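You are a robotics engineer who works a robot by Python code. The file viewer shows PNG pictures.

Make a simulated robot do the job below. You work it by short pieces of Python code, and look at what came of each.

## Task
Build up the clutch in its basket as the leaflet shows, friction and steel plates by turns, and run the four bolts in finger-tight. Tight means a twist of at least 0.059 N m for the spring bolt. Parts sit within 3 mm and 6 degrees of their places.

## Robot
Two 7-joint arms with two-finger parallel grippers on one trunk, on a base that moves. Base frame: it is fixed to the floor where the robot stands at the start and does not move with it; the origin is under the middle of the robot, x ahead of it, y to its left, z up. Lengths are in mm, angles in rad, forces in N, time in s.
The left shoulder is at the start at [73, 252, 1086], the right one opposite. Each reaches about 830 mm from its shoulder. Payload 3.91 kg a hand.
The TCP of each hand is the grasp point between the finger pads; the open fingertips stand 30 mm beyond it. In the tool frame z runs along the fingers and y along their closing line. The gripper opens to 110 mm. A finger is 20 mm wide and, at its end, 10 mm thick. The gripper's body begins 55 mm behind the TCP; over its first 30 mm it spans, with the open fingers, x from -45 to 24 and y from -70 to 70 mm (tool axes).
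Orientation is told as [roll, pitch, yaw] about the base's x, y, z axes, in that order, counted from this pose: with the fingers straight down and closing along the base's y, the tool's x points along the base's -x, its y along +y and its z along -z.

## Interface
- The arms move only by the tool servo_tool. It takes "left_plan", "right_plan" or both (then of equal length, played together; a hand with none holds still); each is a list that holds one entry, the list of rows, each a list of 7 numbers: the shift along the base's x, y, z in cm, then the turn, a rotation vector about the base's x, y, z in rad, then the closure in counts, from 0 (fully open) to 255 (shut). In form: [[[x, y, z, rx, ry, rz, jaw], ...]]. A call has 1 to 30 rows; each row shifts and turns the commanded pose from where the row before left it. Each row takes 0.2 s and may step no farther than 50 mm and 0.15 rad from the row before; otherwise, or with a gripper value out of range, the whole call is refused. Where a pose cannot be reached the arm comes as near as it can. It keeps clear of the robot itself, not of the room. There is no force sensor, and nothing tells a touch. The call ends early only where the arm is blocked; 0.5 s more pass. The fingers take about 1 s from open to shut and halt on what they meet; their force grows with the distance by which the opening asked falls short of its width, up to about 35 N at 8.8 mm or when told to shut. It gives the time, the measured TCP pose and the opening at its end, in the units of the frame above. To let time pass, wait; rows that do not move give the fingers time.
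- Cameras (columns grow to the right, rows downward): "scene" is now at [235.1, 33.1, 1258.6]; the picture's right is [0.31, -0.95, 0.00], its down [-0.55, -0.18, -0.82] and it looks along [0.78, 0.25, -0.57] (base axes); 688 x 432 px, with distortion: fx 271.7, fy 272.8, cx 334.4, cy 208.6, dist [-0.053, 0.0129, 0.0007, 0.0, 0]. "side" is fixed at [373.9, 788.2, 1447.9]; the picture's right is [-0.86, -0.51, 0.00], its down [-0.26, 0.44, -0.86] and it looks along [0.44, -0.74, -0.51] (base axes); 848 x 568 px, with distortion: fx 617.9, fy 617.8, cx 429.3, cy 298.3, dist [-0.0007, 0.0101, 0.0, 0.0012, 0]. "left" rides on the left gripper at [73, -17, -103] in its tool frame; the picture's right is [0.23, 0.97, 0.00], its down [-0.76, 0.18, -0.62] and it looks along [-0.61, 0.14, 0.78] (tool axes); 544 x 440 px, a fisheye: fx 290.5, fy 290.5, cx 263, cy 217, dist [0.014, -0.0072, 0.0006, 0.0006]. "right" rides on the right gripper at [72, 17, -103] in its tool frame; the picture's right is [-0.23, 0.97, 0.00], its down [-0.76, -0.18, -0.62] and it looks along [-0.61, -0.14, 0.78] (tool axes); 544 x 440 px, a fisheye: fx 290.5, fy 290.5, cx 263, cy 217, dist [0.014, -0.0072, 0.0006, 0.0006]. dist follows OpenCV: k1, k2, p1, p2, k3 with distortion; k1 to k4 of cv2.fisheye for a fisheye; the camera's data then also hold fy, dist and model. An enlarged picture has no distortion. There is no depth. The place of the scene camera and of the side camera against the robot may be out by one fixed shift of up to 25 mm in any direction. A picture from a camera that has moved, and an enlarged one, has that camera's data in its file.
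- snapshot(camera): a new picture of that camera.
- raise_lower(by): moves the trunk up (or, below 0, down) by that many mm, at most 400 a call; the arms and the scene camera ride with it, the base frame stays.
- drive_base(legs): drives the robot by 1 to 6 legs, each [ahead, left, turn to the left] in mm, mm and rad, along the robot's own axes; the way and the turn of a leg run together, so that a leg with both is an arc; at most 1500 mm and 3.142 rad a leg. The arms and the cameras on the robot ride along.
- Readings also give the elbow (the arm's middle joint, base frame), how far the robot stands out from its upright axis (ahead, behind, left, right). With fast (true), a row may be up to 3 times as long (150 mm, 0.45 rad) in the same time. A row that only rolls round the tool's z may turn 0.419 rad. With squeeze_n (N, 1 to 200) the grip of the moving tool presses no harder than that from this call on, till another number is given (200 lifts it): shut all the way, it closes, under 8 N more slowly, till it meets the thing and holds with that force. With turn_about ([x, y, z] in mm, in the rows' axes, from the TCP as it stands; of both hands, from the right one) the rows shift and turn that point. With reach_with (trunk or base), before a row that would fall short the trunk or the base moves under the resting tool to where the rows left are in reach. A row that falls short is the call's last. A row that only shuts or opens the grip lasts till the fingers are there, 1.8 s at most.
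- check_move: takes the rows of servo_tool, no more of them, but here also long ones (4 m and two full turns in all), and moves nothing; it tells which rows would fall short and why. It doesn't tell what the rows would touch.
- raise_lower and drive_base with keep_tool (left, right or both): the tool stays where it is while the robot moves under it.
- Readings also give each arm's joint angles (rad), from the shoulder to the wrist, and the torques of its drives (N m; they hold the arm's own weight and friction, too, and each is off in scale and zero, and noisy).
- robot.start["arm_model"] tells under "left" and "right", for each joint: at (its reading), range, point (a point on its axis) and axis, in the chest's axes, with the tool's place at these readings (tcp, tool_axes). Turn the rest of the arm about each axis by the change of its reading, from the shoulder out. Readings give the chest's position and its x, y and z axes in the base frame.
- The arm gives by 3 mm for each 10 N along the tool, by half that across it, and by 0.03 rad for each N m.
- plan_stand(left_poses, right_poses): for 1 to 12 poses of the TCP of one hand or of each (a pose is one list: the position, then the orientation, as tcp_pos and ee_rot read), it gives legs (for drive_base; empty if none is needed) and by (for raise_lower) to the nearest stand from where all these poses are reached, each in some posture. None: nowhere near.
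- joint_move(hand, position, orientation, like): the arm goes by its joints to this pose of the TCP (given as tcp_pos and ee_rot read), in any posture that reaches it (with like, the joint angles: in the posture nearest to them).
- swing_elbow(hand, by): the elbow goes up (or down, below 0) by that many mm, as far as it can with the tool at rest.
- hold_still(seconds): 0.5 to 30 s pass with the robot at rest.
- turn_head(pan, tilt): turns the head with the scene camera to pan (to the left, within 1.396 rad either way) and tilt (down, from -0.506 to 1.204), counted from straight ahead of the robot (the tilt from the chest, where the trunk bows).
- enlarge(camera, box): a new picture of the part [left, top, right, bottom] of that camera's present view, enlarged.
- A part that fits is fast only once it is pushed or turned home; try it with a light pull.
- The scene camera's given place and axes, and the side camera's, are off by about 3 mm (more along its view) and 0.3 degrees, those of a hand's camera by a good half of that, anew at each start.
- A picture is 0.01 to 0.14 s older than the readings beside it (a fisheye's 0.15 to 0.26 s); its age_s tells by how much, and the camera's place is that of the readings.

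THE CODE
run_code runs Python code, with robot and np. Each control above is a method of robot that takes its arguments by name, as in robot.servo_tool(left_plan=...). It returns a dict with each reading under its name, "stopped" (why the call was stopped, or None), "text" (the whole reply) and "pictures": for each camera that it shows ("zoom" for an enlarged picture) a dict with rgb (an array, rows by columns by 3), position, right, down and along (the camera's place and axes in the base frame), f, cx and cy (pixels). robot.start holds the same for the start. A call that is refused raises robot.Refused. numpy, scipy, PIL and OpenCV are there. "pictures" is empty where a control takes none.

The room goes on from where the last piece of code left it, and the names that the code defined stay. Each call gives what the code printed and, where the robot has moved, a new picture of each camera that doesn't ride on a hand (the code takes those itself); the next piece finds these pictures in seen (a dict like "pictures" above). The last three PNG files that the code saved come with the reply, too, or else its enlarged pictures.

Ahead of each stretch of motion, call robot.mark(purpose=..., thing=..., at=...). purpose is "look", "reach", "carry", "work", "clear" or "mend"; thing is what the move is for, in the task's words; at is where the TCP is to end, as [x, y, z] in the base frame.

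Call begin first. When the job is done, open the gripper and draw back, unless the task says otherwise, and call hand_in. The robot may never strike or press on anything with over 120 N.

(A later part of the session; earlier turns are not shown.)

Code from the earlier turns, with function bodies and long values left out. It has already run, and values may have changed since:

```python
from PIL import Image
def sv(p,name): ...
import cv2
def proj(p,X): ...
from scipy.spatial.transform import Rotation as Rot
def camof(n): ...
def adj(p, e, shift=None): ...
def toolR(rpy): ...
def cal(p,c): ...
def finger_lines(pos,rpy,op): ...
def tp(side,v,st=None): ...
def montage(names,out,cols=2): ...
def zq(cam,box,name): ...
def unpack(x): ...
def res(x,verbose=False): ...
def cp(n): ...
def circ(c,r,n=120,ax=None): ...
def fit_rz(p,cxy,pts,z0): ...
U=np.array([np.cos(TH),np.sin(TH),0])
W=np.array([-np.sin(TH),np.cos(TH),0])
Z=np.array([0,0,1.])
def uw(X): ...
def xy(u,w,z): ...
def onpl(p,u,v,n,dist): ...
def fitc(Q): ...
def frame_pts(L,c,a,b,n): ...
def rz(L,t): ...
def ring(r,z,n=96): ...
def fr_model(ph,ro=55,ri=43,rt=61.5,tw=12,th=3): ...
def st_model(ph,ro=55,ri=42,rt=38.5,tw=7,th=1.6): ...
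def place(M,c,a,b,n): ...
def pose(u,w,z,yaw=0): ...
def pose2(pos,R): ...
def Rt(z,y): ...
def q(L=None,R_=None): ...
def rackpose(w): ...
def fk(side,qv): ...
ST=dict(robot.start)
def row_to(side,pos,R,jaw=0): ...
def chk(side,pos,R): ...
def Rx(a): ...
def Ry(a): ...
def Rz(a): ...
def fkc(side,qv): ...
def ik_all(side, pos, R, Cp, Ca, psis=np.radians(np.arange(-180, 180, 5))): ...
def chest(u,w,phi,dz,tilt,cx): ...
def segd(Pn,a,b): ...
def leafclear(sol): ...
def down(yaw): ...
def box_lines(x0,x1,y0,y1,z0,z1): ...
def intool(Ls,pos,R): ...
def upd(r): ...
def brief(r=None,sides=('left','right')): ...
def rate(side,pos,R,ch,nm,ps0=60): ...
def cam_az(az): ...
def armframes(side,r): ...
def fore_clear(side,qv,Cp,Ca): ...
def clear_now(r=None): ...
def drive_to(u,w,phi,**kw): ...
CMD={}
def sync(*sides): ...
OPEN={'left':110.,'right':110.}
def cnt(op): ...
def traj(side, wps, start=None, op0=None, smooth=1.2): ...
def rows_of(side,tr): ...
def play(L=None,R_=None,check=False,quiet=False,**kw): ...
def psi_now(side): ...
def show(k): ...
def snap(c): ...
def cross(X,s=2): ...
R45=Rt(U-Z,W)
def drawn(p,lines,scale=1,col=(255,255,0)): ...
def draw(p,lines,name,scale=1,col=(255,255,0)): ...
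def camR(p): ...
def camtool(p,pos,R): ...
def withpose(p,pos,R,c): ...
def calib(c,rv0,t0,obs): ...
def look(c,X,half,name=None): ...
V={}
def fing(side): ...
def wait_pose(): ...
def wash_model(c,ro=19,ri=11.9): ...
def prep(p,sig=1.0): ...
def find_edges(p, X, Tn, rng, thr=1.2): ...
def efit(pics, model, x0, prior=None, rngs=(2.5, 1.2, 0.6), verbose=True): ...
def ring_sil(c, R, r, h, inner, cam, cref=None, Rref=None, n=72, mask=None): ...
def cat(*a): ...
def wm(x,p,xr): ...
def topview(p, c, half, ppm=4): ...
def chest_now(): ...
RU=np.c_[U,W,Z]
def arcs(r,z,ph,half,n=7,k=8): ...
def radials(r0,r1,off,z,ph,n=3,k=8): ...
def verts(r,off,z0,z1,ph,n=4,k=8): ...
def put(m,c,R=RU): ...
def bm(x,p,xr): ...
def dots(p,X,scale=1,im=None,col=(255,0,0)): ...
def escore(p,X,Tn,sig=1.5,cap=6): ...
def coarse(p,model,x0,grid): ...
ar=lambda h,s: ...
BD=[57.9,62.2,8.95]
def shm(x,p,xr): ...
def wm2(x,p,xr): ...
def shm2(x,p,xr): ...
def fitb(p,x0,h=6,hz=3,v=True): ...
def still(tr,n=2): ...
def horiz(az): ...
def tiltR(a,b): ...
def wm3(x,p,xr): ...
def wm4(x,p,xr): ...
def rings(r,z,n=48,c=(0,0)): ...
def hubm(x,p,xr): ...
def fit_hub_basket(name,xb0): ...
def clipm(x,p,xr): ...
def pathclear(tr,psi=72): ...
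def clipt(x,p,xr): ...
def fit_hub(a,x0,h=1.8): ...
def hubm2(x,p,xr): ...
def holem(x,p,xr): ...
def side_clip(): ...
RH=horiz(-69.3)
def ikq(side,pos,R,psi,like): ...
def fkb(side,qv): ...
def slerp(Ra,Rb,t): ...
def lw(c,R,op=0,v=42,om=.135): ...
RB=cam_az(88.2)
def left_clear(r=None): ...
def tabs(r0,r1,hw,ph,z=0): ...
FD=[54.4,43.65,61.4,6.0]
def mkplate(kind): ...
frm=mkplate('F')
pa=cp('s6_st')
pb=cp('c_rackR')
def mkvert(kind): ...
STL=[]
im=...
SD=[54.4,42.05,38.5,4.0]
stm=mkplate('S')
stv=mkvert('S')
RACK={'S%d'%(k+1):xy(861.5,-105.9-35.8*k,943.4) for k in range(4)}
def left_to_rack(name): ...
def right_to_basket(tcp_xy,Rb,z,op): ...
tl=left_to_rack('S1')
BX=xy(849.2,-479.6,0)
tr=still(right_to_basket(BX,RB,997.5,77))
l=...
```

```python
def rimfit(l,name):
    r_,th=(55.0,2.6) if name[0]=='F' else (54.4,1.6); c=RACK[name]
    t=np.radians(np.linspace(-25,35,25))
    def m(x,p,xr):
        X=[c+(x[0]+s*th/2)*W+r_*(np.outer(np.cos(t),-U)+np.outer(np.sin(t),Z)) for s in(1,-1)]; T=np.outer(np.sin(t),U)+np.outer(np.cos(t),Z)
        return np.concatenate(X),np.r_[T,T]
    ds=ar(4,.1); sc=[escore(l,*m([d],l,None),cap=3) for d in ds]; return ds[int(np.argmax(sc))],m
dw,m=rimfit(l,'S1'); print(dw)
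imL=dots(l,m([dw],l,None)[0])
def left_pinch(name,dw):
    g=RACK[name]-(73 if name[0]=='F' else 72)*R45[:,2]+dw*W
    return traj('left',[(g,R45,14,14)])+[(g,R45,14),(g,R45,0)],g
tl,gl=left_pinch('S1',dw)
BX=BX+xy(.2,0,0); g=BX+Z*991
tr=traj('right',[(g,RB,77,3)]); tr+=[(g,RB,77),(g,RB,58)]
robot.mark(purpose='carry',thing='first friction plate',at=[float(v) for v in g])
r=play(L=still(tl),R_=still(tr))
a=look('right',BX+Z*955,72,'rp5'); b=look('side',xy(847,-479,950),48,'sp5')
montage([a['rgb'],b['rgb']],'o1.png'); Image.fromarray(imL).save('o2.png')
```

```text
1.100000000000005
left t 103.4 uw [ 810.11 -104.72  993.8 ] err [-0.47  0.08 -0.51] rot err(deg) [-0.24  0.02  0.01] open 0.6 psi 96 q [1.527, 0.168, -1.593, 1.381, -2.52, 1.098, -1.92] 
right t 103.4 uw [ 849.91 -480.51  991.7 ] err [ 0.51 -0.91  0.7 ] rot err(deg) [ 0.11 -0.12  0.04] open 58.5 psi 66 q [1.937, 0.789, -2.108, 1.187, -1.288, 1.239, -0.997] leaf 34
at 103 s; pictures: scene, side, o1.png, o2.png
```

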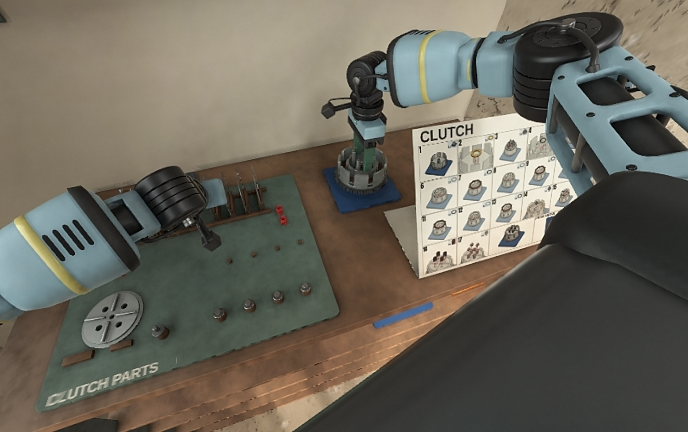

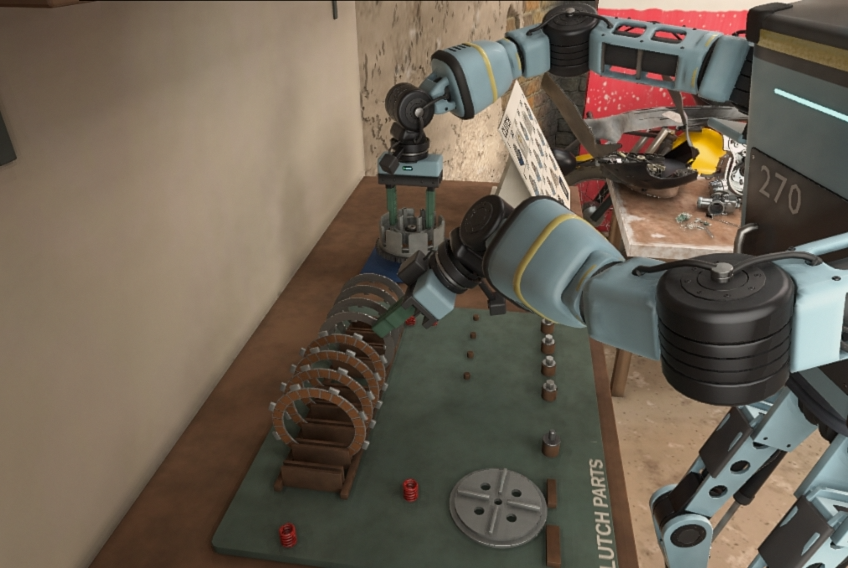

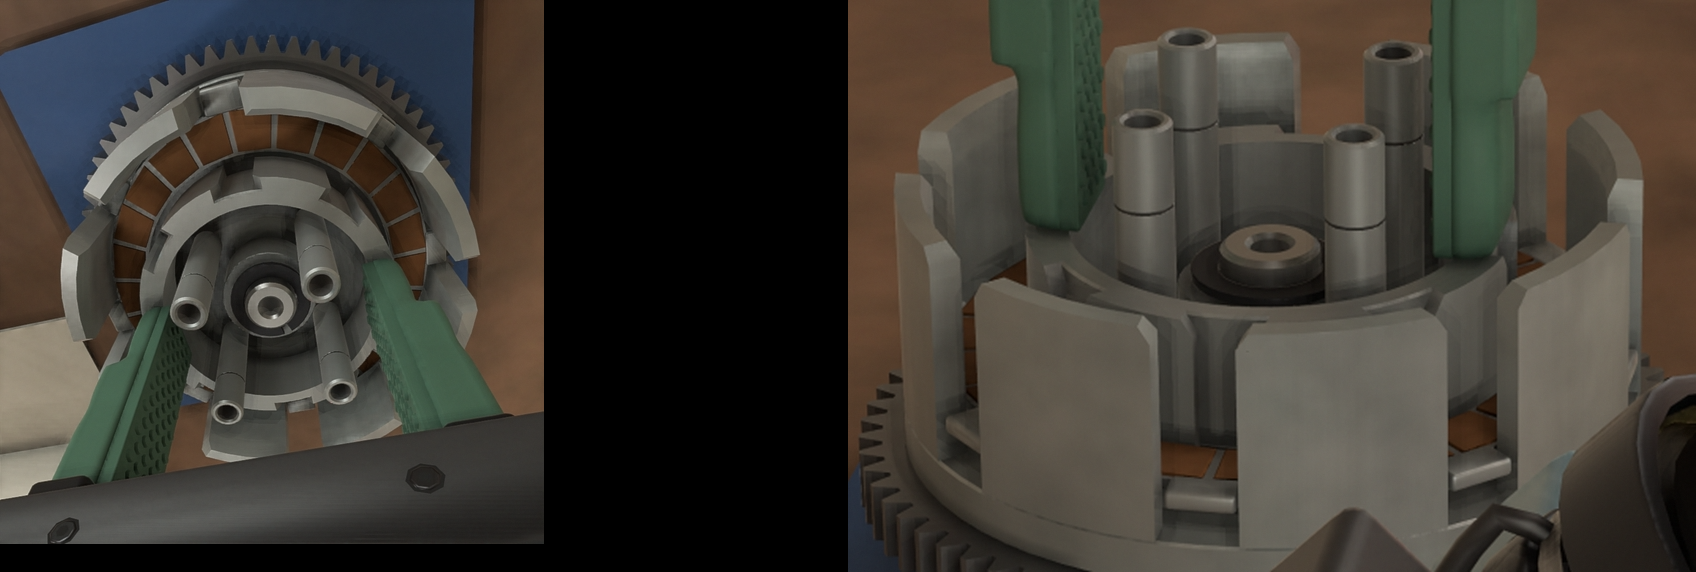

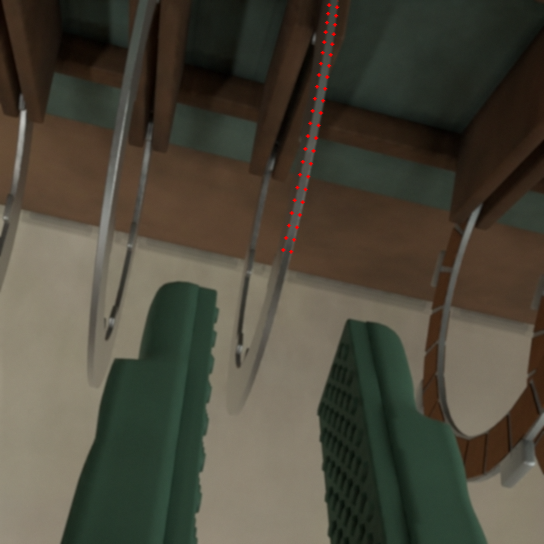

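```python
HO=xy(720,-290,1025)
def left_to_ho(name):
    gl,Rl=CMD['left']; c=gl+73*Rl[:,2]; w_=uw(c)[1]; wf=min(-190,w_-5)
    return traj('left',[lw(c+Z*36,Rl,0,18),lw(xy(778,w_,1046),Rl,0,38),lw(xy(728,w_+(wf-w_)*.4,1040),slerp(Rl,RH,.4),0,42,.145),lw(xy(716,wf,1027),RH,0,42,.145),lw(HO,RH,0,34)])
def right_to_ho(n):
    g,Rg=CMD['right']; gR=HO+xy(2.4,2.6,30+18)
    t=traj('right',[(g+Z*14,Rg,None,14),(g+xy(-3,4,42),Rg,None,28),(xy(770,-365,1072),RB,50),(gR,RB,50,30)])
    return [(g,Rg,OPEN['right'])]*max(0,n-len(t))+t
def fetch(name,check=False):
    tl=left_to_ho(name); tr=right_to_ho(len(tl))
    if check and not play(L=tl,R_=tr,check=True): return
    robot.mark(purpose='carry',thing=nice(name),at=[float(v) for v in tl[-1][0]])
    r=play(L=still(tl),R_=tr); print(left_clear())
    m=frm if name[0]=='F' else stm; ph=-1.8 if name[0]=='F' else 20.7
    a=look('right',HO,72,'ho'); x1=coarse(a,m,[722.4,-287.3,HO[2]-2.3,ph,0,0],{0:ar(3,1),1:ar(3,1),2:ar(2,2),3:ar(2,2)})
    xp=efit([a],m,x1,prior=[3,3,3,3,2,2],rngs=(1.5,.9,.5)); print('plate',xp)
    return a,xp,dots(a,m(xp,a,xp)[0])
ORD=['first','second','third','fourth','fifth']
def nice(name): return '%s %s plate'%(ORD[int(name[1])-1],'friction' if name[0]=='F' else 'steel')
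o=fetch('S1',True)
if o:
    a,xp,im=o; b=look('side',HO,45,'sho'); 
    x1=coarse(b,stm,[720,-290,HO[2]-2.5,20.7,0,0],{0:ar(2,.5),2:ar(3,.5)}); print('side',efit([b],stm,x1,prior=[3,.3,3,3,2,2],rngs=(1.2,.7,.4)))
    montage([im,drawn(b,fing('right'))],'o1.png')
```

```text
check 21 rows: every row is in reach
left t 108.1 uw [ 693.72 -222.5  1025.5 ] err [-0.48 -0.79  0.5 ] rot err(deg) [0.02 0.07 0.07] open 0.6 psi 136 q [0.887, 0.237, -0.986, 1.515, -1.162, 0.517, -2.817] 
right t 108.1 uw [ 722.38 -287.62 1072.7 ] err [-0.02 -0.22 -0.3 ] rot err(deg) [-0.05  0.29  0.09] open 50.4 psi 67 q [2.169, 0.611, -2.065, 1.724, -1.272, 1.279, -0.326] leaf 120
(38, 59, array([ 383.,  142., 1000.]))
   fit right pts 264 found 221 inl 132 med 0.13
plate [ 722.56 -288.54 1023.87   20.73    0.19    0.59]
   fit side pts 264 found 207 inl 173 med 0.07
side [ 721.2  -290.56 1023.6    19.72    0.1     0.57]
at 108 s; pictures: scene, side, o1.png
```

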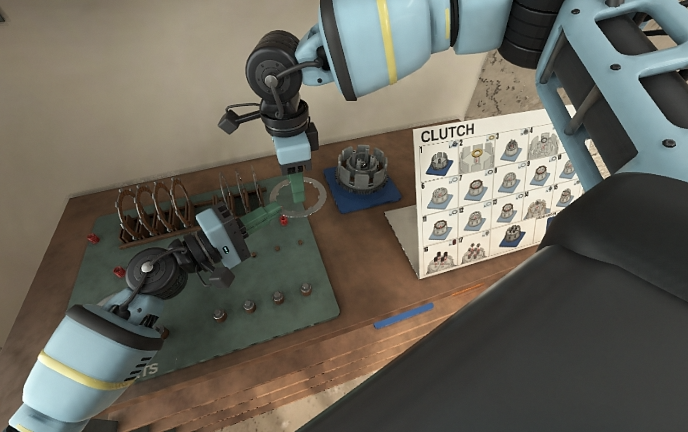

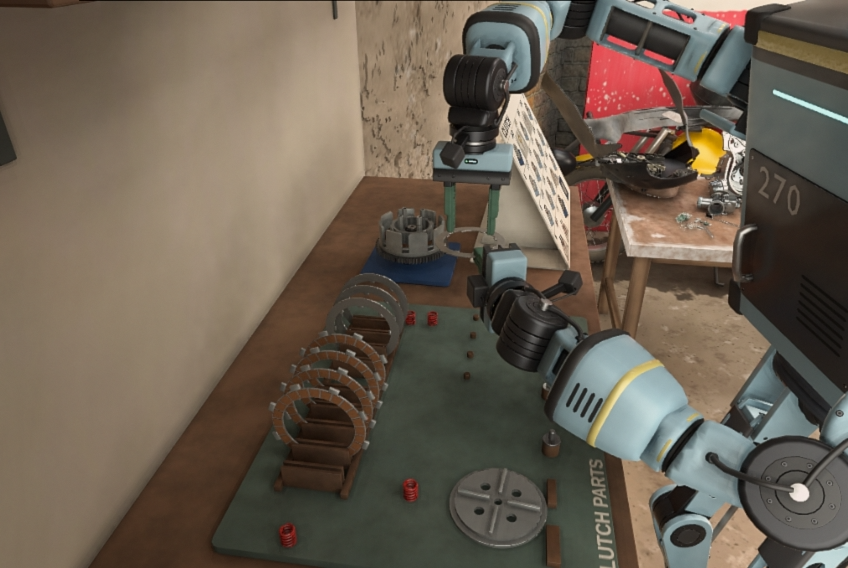

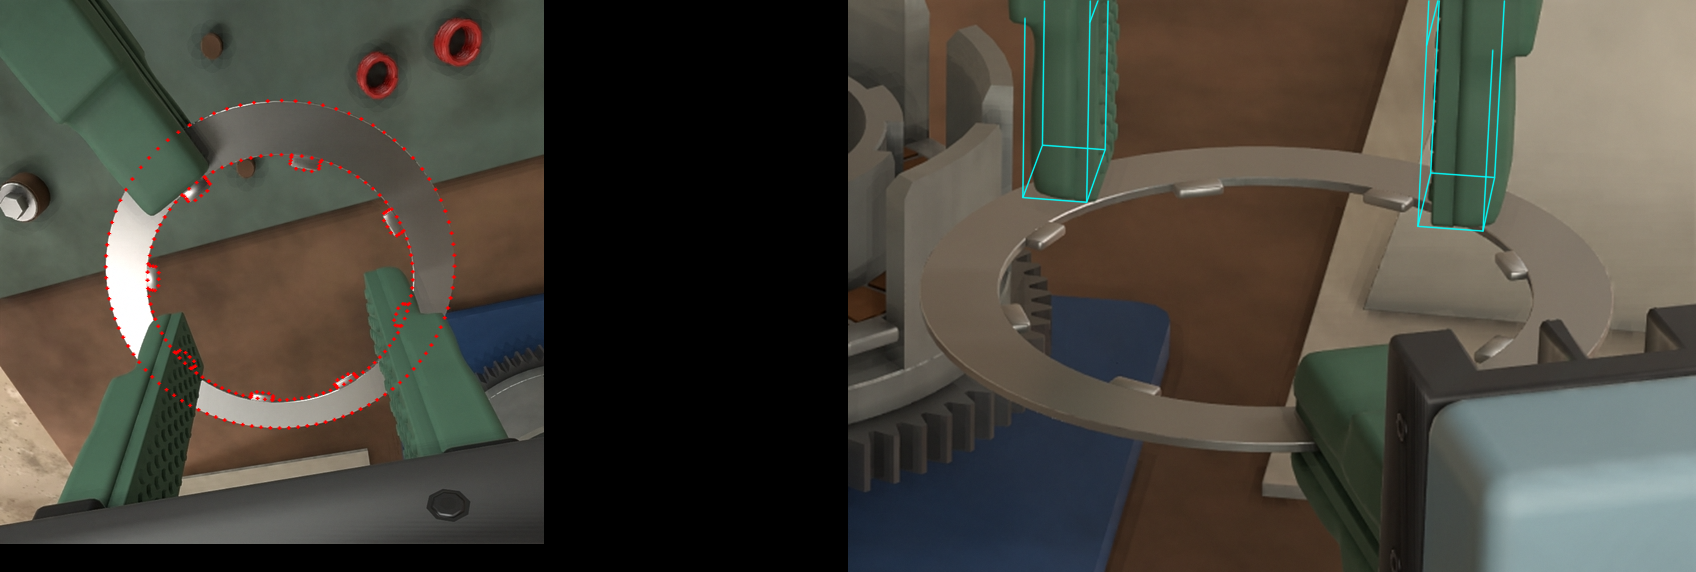

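```python
def take(name,xp):
    g=xy(xp[0],xp[1],xp[2]+24); ph=-1.8 if name[0]=='F' else 20.7
    Rg=cam_az(88.2+(xp[3]-ph if name[0]=='S' else 0)); op=77 if name[0]=='F' else 75
    robot.mark(purpose='reach',thing=nice(name),at=[float(v) for v in g])
    tr=traj('right',[(g+12*Z,Rg,50,12),(g,Rg,52,8)]); tr+=[(g,Rg,52),(g,Rg,op),(g,Rg,op)]
    play(R_=tr)
    if not 63<ST['right_opening']<70.5: print('NO HOLD'); return False
    return True
def deliver(name,nxt,dxy=(0,0)):
    op=OPEN['right']; gl=CMD['left'][0]; g,Rg=CMD['right']
    Rb=RB if name[0]=='F' else Rz(np.radians(22.5))@Rg
    T=xy(849.4+dxy[0],-479.8+dxy[1],0)
    robot.mark(purpose='carry',thing=nice(name),at=[float(v) for v in T+Z*991])
    tl=[(gl,RH,16)]*2; tr=[(g,Rg,op)]*2
    OPEN['left']=16
    tl+=left_to_rack(nxt) if nxt else left_park()
    tr+=still(right_to_basket(T,Rb,997.5,op))
    play(L=still(tl),R_=tr)
    m=frm if name[0]=='F' else stm
    a=look('right',T+Z*972,68,'hov'); tcp=uw(CMD['right'][0])
    x1=coarse(a,m,[tcp[0],tcp[1]-.5,tcp[2]-23.8,-1.8,0,0],{0:ar(.8,.8),1:ar(1.6,.8),2:ar(1.5,1.5),3:ar(2,1)})
    xp=efit([a],m,x1,prior=[3,3,3,3,4,4],rngs=(1.2,.8,.5)); print('plate',xp)
    xh=fit_hub(a,[849.5,-480.4,960.3,43.4]); print('hub',xh); xb=fitb(a,[*xh[:2],xh[2]+8.8,-1.5],1.6,1.5); print('basket',xb)
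    dw=None
    if nxt:
        l=look('left',RACK[nxt]-55*R45[:,2],50,'lpre'); dw,mm=rimfit(l,nxt); print('next plate dw',dw); V['lim']=dots(l,mm([dw],l,None)[0])
    return a,xp,xh,xb,dw
if take('S1',xp):
    a,xp,xh,xb,dw=deliver('S1','F2')
    z_=look('right',xy(849.4,-480.4,968)+28*W,30,'hovz'); b=look('side',xy(847,-479,968),48)
    montage([dots(a,stm(xp,a,xp)[0]),z_['rgb'],V['lim']],'o1.png',3); sv(b,'o2.png')
```

```text
right t 114.4 uw [ 722.89 -289.01 1046.9 ] err [ 0.34 -0.47 -0.97] rot err(deg) [-0.1   0.4   0.18] open 66.6 psi 66 q [2.124, 0.611, -2.08, 1.723, -1.311, 1.243, -0.321] leaf 102
left t 119.1 uw [ 786.76   64.44 1022.8 ] err [ 1.13 -1.81 -0.57] rot err(deg) [-0.2  -0.03 -0.12] open 21.6 psi 95 q [1.534, 0.609, -1.497, 1.63, -2.398, 1.005, -2.149] 
right t 119.1 uw [ 849.05 -482.1   996.8 ] err [-0.35 -2.3  -0.7 ] rot err(deg) [ 0.09 -0.09 -0.09] open 66.7 psi 68 q [1.941, 0.803, -2.08, 1.201, -1.307, 1.258, -1.379] leaf 37
   fit right pts 264 found 224 inl 154 med 0.11
plate [ 849.03 -478.9   973.13   -1.55    0.06    0.37]
   fit right pts 152 found 117 inl 87 med 0.04
hub [ 849.43 -479.9   960.97   43.72   -0.08    0.04]
   fit right pts 160 found 141 inl 115 med 0.07
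basket [ 849.7  -479.64  969.7    -1.36]
next plate dw 2.9000000000000057
at 127 s; pictures: scene, side, o1.png, o2.png
```

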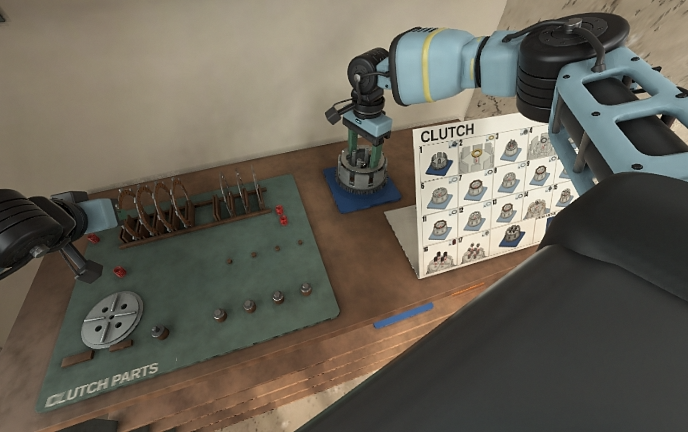

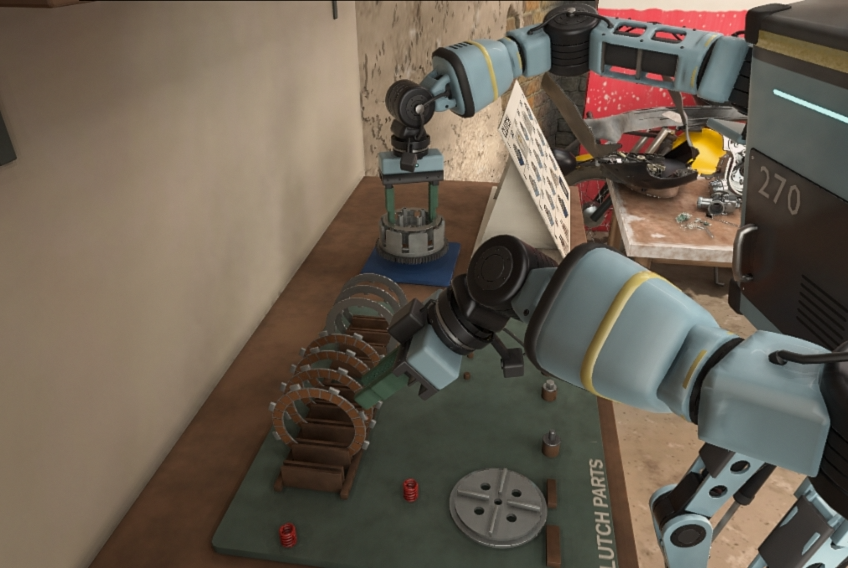

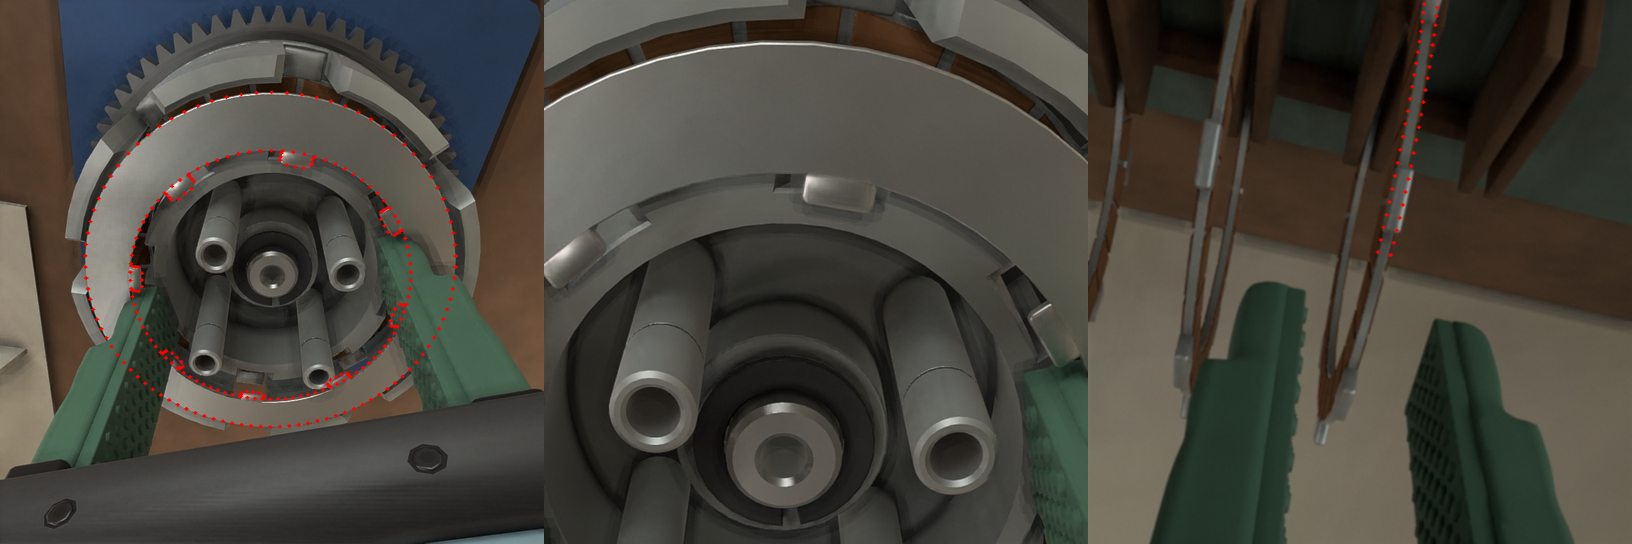

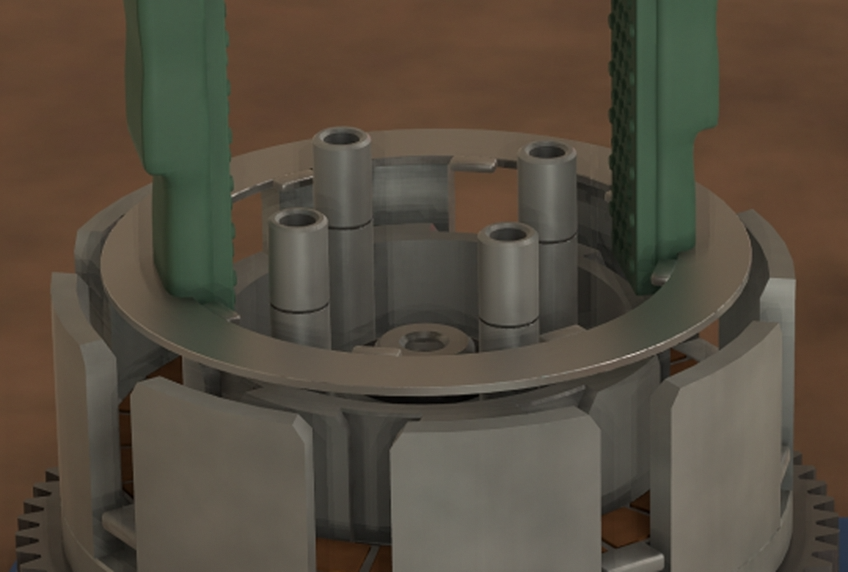

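```python
def measure(name,xp,xh):
    m=frm if name[0]=='F' else stm; tcp=CMD['right'][0]
    a=look('right',tcp-26*Z,68,'low')
    xp2=efit([a],m,xp,prior=[3,3,3,3,4,4],rngs=(1.2,.8,.5),verbose=False)
    xh2=efit([a],hubm2,xh,prior=[3,3,3,3,.3,.3],rngs=(1.5,1,.6,.4),verbose=False)
    return a,xp2,xh2
def lower(name,nxt,xp,xh,xb,dw):
    g,Rg=CMD['right']; op=OPEN['right']
    tgt=xh if name[0]=='S' else xb; ph=(xh[3]-45) if name[0]=='S' else xb[3]
    d=xy(tgt[0]-xp[0],tgt[1]-xp[1],0); Rn=Rz(np.radians(ph-xp[3]))@Rg
    g2=g+d; g2[2]=xh[2]+30.7
    tr=still(traj('right',[(g+d-Z*1.5,Rn,op,2),(g2,Rn,op,3.5)]))
    tl=still(left_pinch(nxt,dw)[0],0) if nxt else None
    robot.mark(purpose='carry',thing=nice(name),at=[float(v) for v in g2])
    play(L=tl,R_=tr)
    xp=xp.copy(); xp[:3]+=uw(g2-g); xp[3]=ph
    a,xp2,xh2=measure(name,xp,xh); print('plate',xp2,'\nhub',xh2,'\ndiff',xh2[:3]-xp2[:3],'yaw',round(xh2[3]-45-xp2[3],2))
    return a,xp2,xh2
def release(name,xh):
    g,Rg=CMD['right']
    robot.mark(purpose='clear',thing=nice(name),at=[float(v) for v in g])
    play(R_=[(g,Rg,59)]*3)
    a=look('right',xy(*xh[:3])-8*Z,66,'rel'); b=look('side',xy(847,-479,950),46,'srel')
    return a,b
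a,xp2,xh2=lower('S1','F2',xp,xh,xb,dw)
e=xh2[:2]-xp2[:2]
if np.hypot(*e)<0.55 and abs(xh2[3]-45-xp2[3])<0.7:
    a,b=release('S1',xh2); montage([a['rgb'],b['rgb']],'o1.png')
else: sv(a,'o1.png')
```

```text
left t 129.5 uw [810.66  69.24 997.  ] err [ 0.28  0.09 -1.62] rot err(deg) [-0.28  0.19 -0.03] open 2.0 psi 95 q [1.504, 0.546, -1.51, 1.485, -2.4, 0.925, -2.19] 
right t 129.5 uw [ 850.21 -483.22  991.3 ] err [ 0.4  -2.42 -0.37] rot err(deg) [ 0.12 -0.14  0.16] open 66.8 psi 67 q [1.929, 0.801, -2.08, 1.192, -1.309, 1.251, -1.393] leaf 33
plate [ 849.47 -479.96  967.27   -1.26   -0.03    0.51] 
hub [ 849.11 -479.83  960.03   43.46   -0.15    0.12] 
diff [-0.36  0.13 -7.24] yaw -0.28
right t 132.2 uw [ 850.21 -483.22  991.3 ] err [ 0.4  -2.42 -0.37] rot err(deg) [ 0.12 -0.14  0.16] open 58.9 psi 67 q [1.929, 0.801, -2.08, 1.192, -1.309, 1.251, -1.393] leaf 33
at 132 s; pictures: scene, side, o1.png
```

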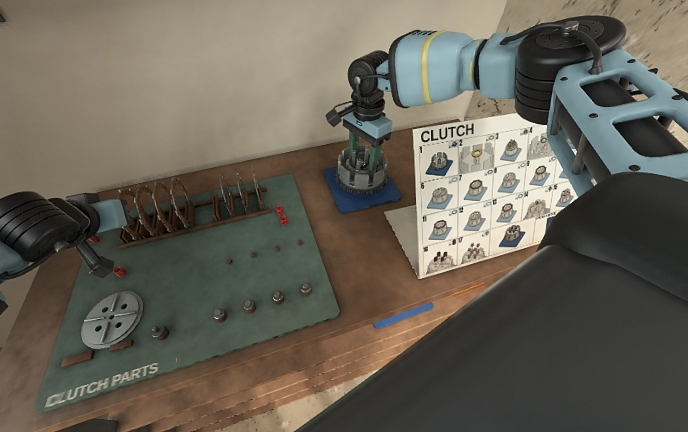

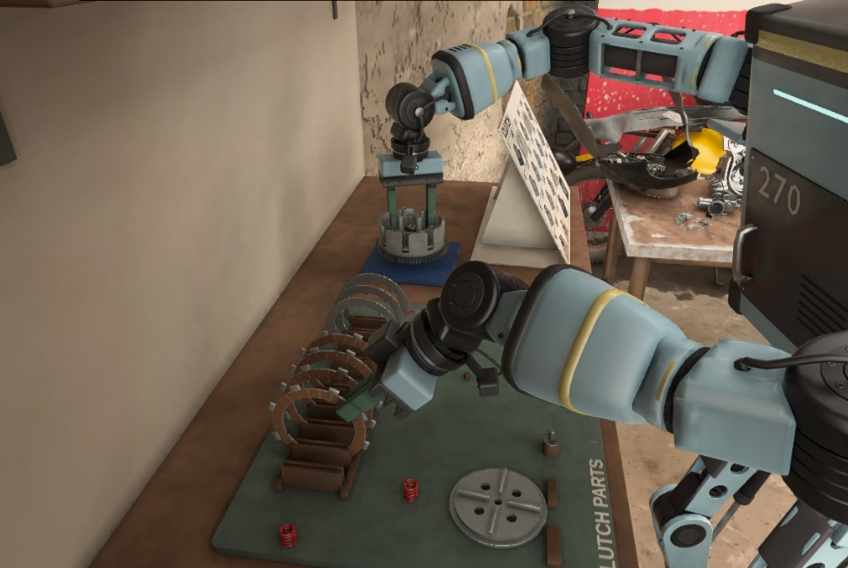

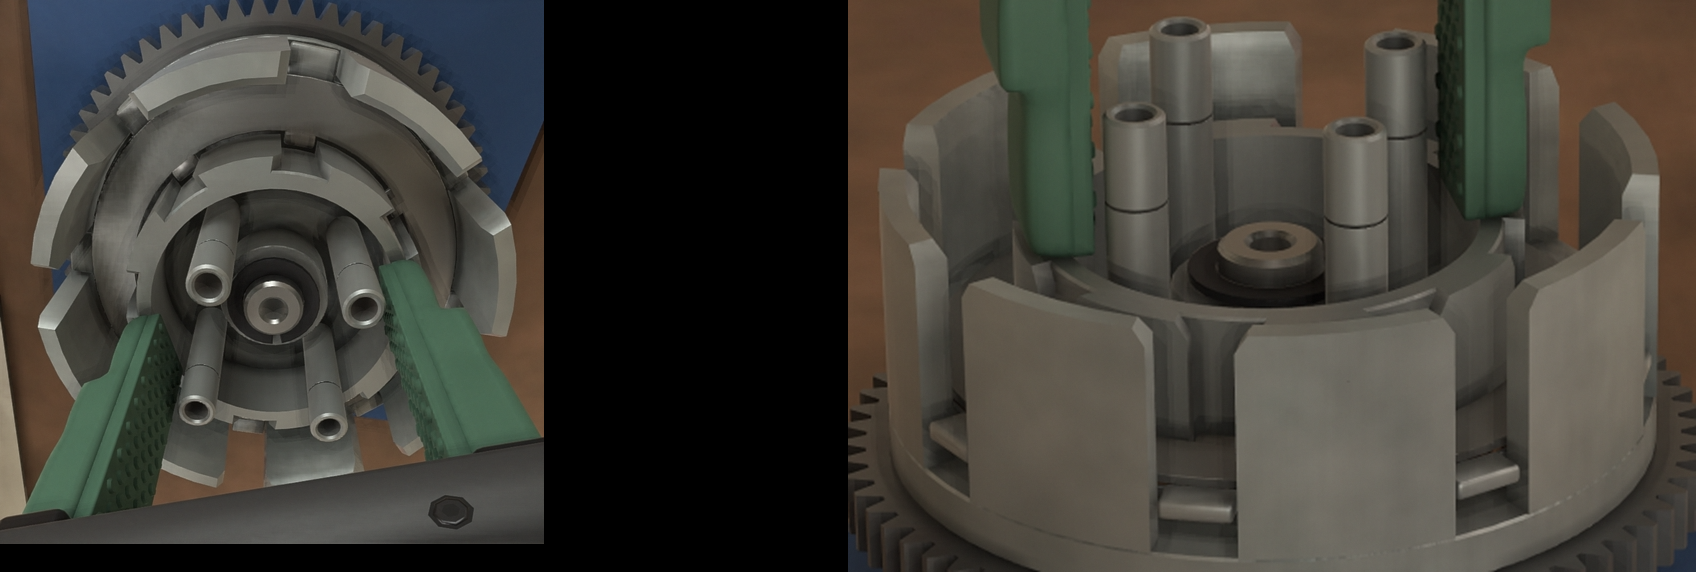

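```python
def right_to_ho(n):
    g,Rg=CMD['right']; gR=HO+xy(2.4,2.0,30+18)
    t=traj('right',[(g+Z*36,Rg,None,22),(g+xy(-14,20,58),Rg,None,34),(xy(770,-365,1074),RB,50),(gR,RB,50,30)])
    return [(g,Rg,OPEN['right'])]*max(0,n-len(t))+t
def good(m,x,a,need):
    X,Tn=m(x,a,x); mm=np.mean((X-a['position'])@a['along'])/a['f']; e,n,ok,b=find_edges(a,X,Tn,max(.6/mm,2))
    k=int((ok&(np.abs(((proj(a,X)-e)*n).sum(1))*mm<.25)).sum()); 
    if k<need: print('POOR FIT',k)
    return k>=need
def cycle(name,nxt):
    m=frm if name[0]=='F' else stm
    a,xp,im=fetch(name); V['im1']=im
    if ST['stopped'] or not good(m,xp,a,110) or max(abs(xp[4]),abs(xp[5]))>2.5: Image.fromarray(im).save('o1.png'); return None
    if not take(name,xp): return None
    a,xp,xh,xb,dw=deliver(name,nxt)
    ims=[im,dots(a,m(xp,a,xp)[0])]+([V['lim']] if nxt else [])
    montage([cv2.resize(i,None,fx=.75,fy=.75,interpolation=cv2.INTER_AREA) for i in ims],'o1.png',3)
    return xp,xh,xb,dw
def finish(name,nxt,o):
    a,xp2,xh2=lower(name,nxt,*o); e=xh2[:2]-xp2[:2]; lim=(0.55,0.7) if name[0]=='S' else (0.9,0.9)
    if np.hypot(*e)<lim[0] and abs(xh2[3]-45-xp2[3])<lim[1]:
        a,b=release(name,xh2); montage([a['rgb'],b['rgb']],'o1.png'); return None
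    sv(a,'o1.png'); print('NOT RELEASED'); return xp2,xh2
o=cycle('F2','S2')
```

```text
left t 136.9 uw [ 694.05 -222.21 1024.1 ] err [-0.14 -0.49 -0.9 ] rot err(deg) [ 0.06  0.14 -0.05] open 2.0 psi 135 q [0.89, 0.241, -1.0, 1.508, -1.131, 0.513, -2.845] 
right t 136.9 uw [ 721.74 -288.65 1072.5 ] err [-0.66 -0.65 -0.5 ] rot err(deg) [-0.23  0.12  0.21] open 50.2 psi 67 q [2.155, 0.613, -2.056, 1.723, -1.283, 1.286, -0.325] leaf 118
(38, 59, array([ 382.,  141., 1003.]))
   fit right pts 264 found 214 inl 126 med 0.16
plate [ 722.8  -287.78 1024.69   -1.81   -0.2     0.45]
right t 143.2 uw [ 723.15 -288.9  1049.3 ] err [ 0.35 -1.13  0.61] rot err(deg) [0.29 0.16 0.04] open 68.5 psi 66 q [2.122, 0.609, -2.086, 1.723, -1.309, 1.234, -0.321] leaf 103
left t 147.9 uw [ 784.15 -142.28 1021.1 ] err [-0.98 -0.58  1.33] rot err(deg) [-0.12 -0.09 -0.1 ] open 21.8 psi 92 q [1.604, 0.119, -1.637, 1.47, -2.485, 1.194, -1.813] 
right t 147.9 uw [ 849.16 -481.28  997.1 ] err [-0.24 -1.48 -0.4 ] rot err(deg) [0.29 0.16 0.15] open 68.7 psi 65 q [1.958, 0.787, -2.128, 1.187, -1.267, 1.241, -1.005] leaf 40
   fit right pts 264 found 237 inl 143 med 0.14
plate [ 849.56 -478.23  971.33   -1.51    0.27    0.16]
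   fit right pts 152 found 129 inl 103 med 0.06
hub [ 848.89 -479.72  960.66   43.65   -0.24   -0.07]
   fit right pts 160 found 140 inl 116 med 0.10
basket [ 848.91 -479.65  969.61   -1.63]
next plate dw 2.2000000000000055
at 152 s; pictures: scene, side, o1.png
```

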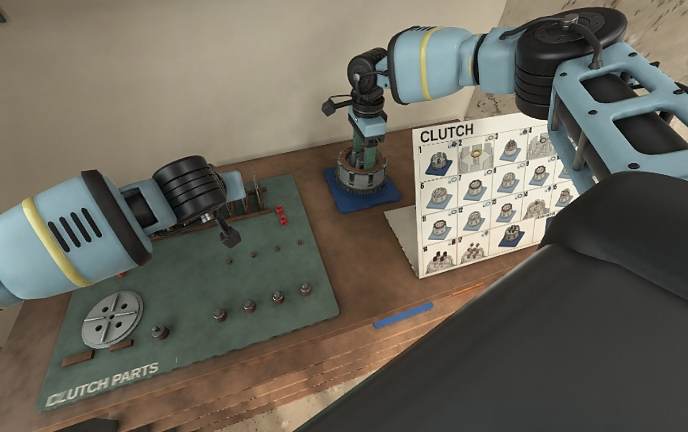

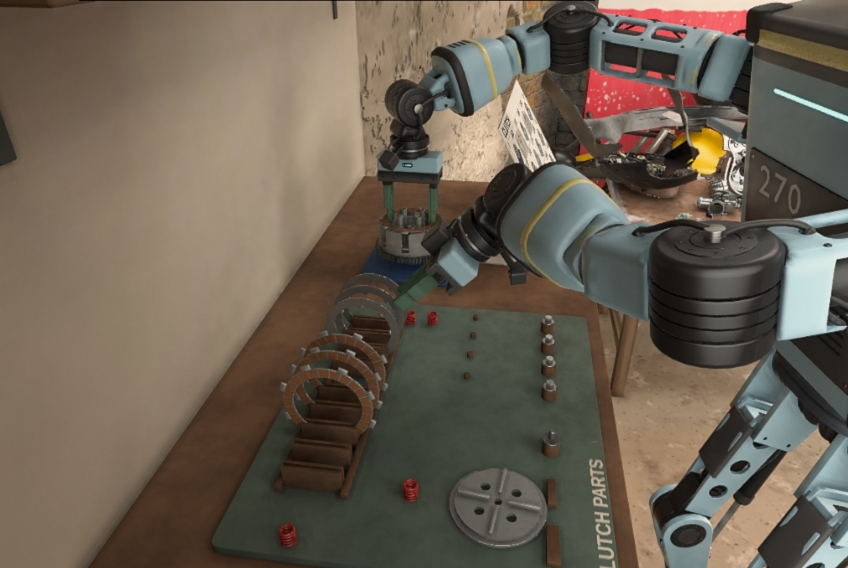

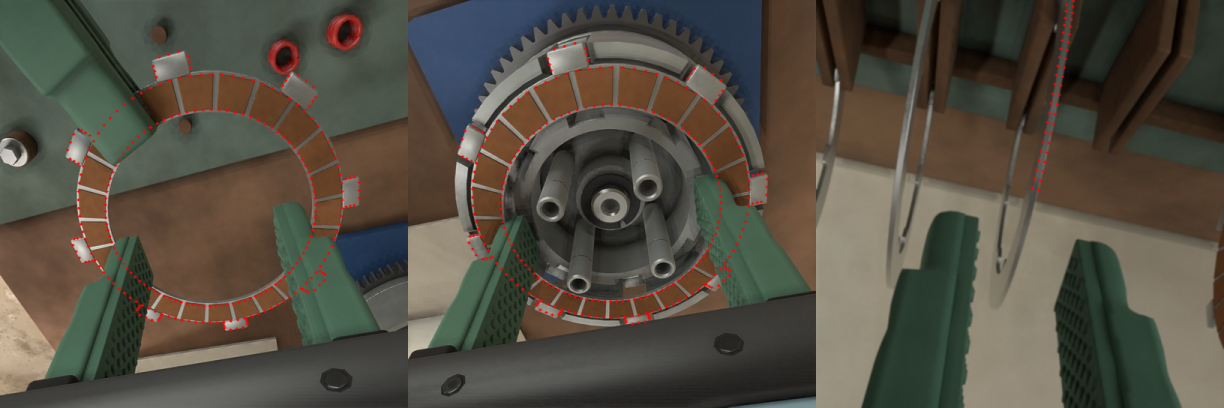

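```python
_take=take
def take(name,xp):
    xp=xp.copy(); xp[2]=min(xp[2],HO[2]-1.5)-0.6; return _take(name,xp)
res_=finish('F2','S2',o)
```

```text
left t 155.0 uw [ 811.5 -140.4  995.6] err [ 0.91 -0.9   1.29] rot err(deg) [-0.2   0.02 -0.06] open 0.8 psi 92 q [1.569, 0.072, -1.655, 1.316, -2.491, 1.098, -1.859] 
right t 155.0 uw [ 850.44 -483.97  992.8 ] err [ 1.7  -2.75  1.44] rot err(deg) [0.17 0.05 0.1 ] open 68.7 psi 65 q [1.95, 0.792, -2.129, 1.192, -1.274, 1.229, -1.002] leaf 35
plate [ 848.88 -479.7   965.27   -1.75    0.12    0.3 ] 
hub [ 849.4  -479.57  959.66   43.64   -0.18   -0.01] 
diff [ 0.52  0.13 -5.61] yaw 0.38
right t 157.9 uw [ 848.8  -482.43  991.9 ] err [ 0.05 -1.21  0.54] rot err(deg) [0.29 0.16 0.1 ] open 58.5 psi 65 q [1.951, 0.792, -2.129, 1.196, -1.276, 1.229, -0.998] leaf 35
at 158 s; pictures: scene, side, o1.png
```

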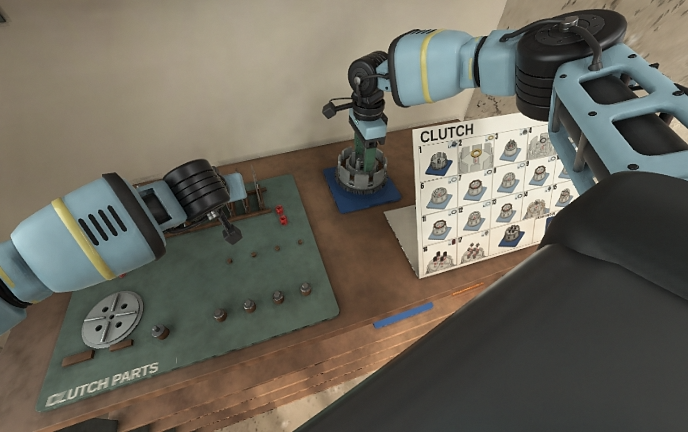

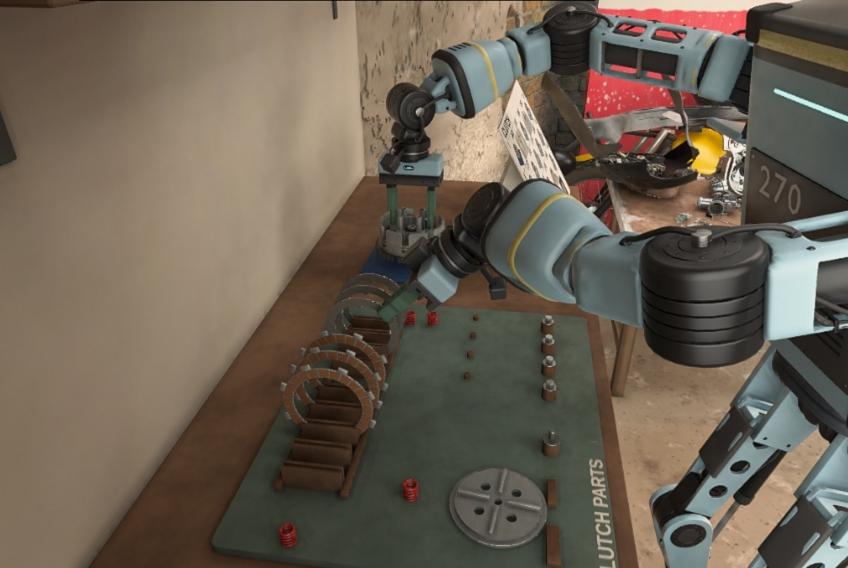

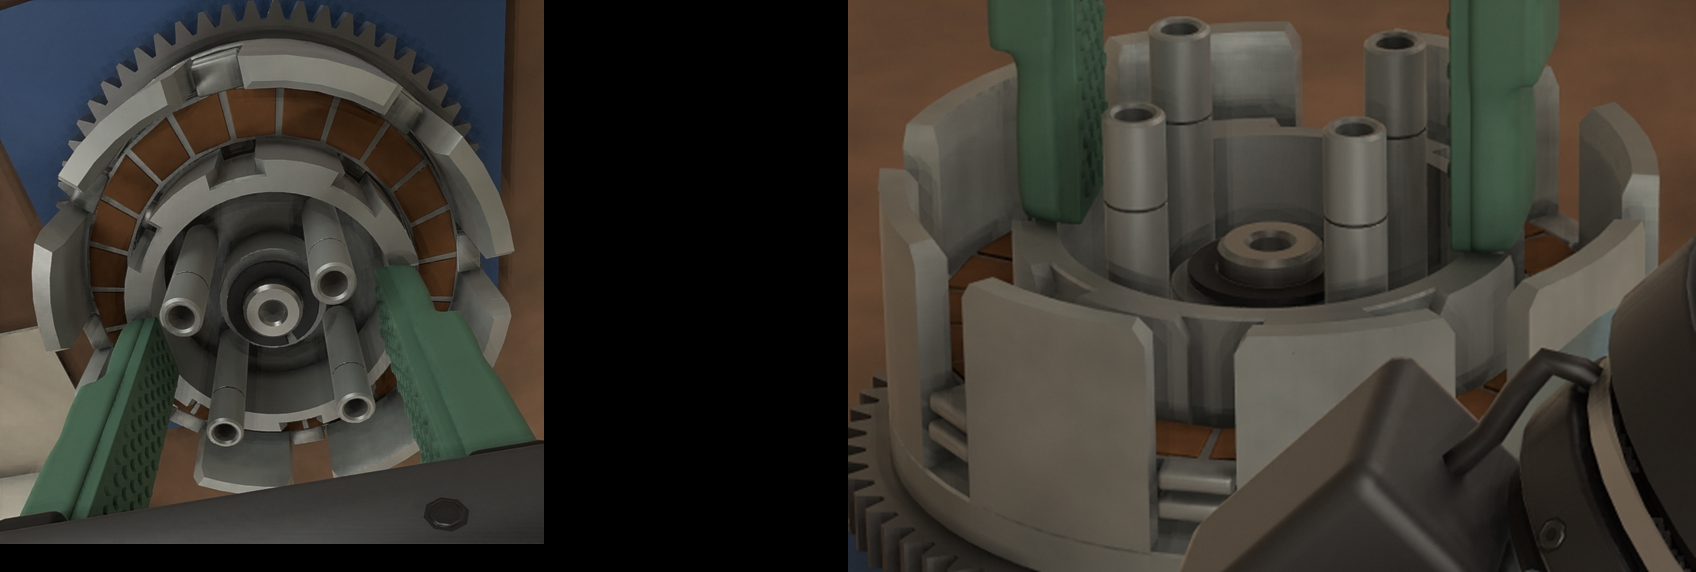

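```python
def sane(name,o):
    xp,xh,xb,dw=o; tcp=uw(CMD['right'][0])
    ok=np.hypot(*(xh[:2]-xp[:2]))<2.8 and np.hypot(*(xh[:2]-xb[:2]))<0.9 and abs(xh[3]-45-xp[3])<3 and max(abs(xp[4]),abs(xp[5]))<2.5 and -28<xp[2]-tcp[2]<-21 and (dw is None or abs(dw)<3.9) and clear_now()>25
    if not ok: print('NOT SANE')
    return ok
o=cycle('S2','F3')
if o and sane('S2',o): res_=finish('S2','F3',o)
```

```text
left t 163.2 uw [ 695.7 -223.2 1024.7] err [ 1.5  -1.49 -0.3 ] rot err(deg) [-0.01 -0.   -0.22] open 0.8 psi 134 q [0.911, 0.248, -1.016, 1.51, -1.112, 0.503, -2.848] 
right t 163.2 uw [ 724.16 -288.56 1072.2 ] err [ 1.76 -0.56 -0.8 ] rot err(deg) [ 0.06  0.17 -0.02] open 50.9 psi 66 q [2.175, 0.613, -2.073, 1.724, -1.271, 1.272, -0.33] leaf 119
(39, 61, array([ 387.,  145., 1005.]))
   fit right pts 264 found 221 inl 135 med 0.13
plate [ 720.88 -290.03 1025.     20.46    0.14    0.32]
right t 169.5 uw [ 720.81 -291.19 1046.5 ] err [-0.06 -1.16 -0.4 ] rot err(deg) [0.06 0.17 0.22] open 66.3 psi 66 q [2.135, 0.616, -2.091, 1.738, -1.312, 1.232, -0.314] leaf 102
left t 174.3 uw [ 788.05   28.25 1024.  ] err [ 2.41 -2.15  0.63] rot err(deg) [-0.08 -0.03  0.06] open 21.5 psi 91 q [1.606, 0.534, -1.602, 1.63, -2.414, 1.018, -2.021] 
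right t 174.3 uw [ 850.08 -480.36  998.2 ] err [ 0.68 -0.56  0.7 ] rot err(deg) [0.05 0.51 0.23] open 66.5 psi 67 q [1.957, 0.792, -2.103, 1.19, -1.283, 1.26, -1.388] leaf 40
   fit right pts 264 found 233 inl 146 med 0.13
plate [ 849.65 -480.44  974.85   -2.43   -0.95    0.63]
   fit right pts 152 found 118 inl 93 med 0.04
hub [ 849.63 -480.71  959.76   43.59   -0.11   -0.38]
   fit right pts 160 found 118 inl 97 med 0.09
basket [ 849.36 -480.56  968.48   -1.63]
next plate dw 3.300000000000006
left t 180.7 uw [809.49  34.17 999.1 ] err [-0.89  0.47  0.48] rot err(deg) [-0.32 -0.21 -0.13] open 1.6 psi 91 q [1.573, 0.478, -1.613, 1.491, -2.416, 0.935, -2.065] 
right t 180.7 uw [ 849.64 -479.86  992.1 ] err [0.25 0.21 1.64] rot err(deg) [ 0.16  0.37 -0.1 ] open 66.6 psi 66 q [1.941, 0.789, -2.101, 1.182, -1.286, 1.25, -1.405] leaf 34
plate [ 849.61 -480.68  967.36   -1.35   -0.11    0.33] 
hub [ 849.28 -480.77  958.89   43.8    -0.08    0.01] 
diff [-0.33 -0.09 -8.47] yaw 0.15
right t 183.6 uw [ 849.86 -479.84  992.1 ] err [0.48 0.22 1.64] rot err(deg) [ 0.17  0.19 -0.04] open 58.4 psi 67 q [1.943, 0.791, -2.101, 1.187, -1.29, 1.246, -1.403] leaf 34
at 184 s; pictures: scene, side, o1.png
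```

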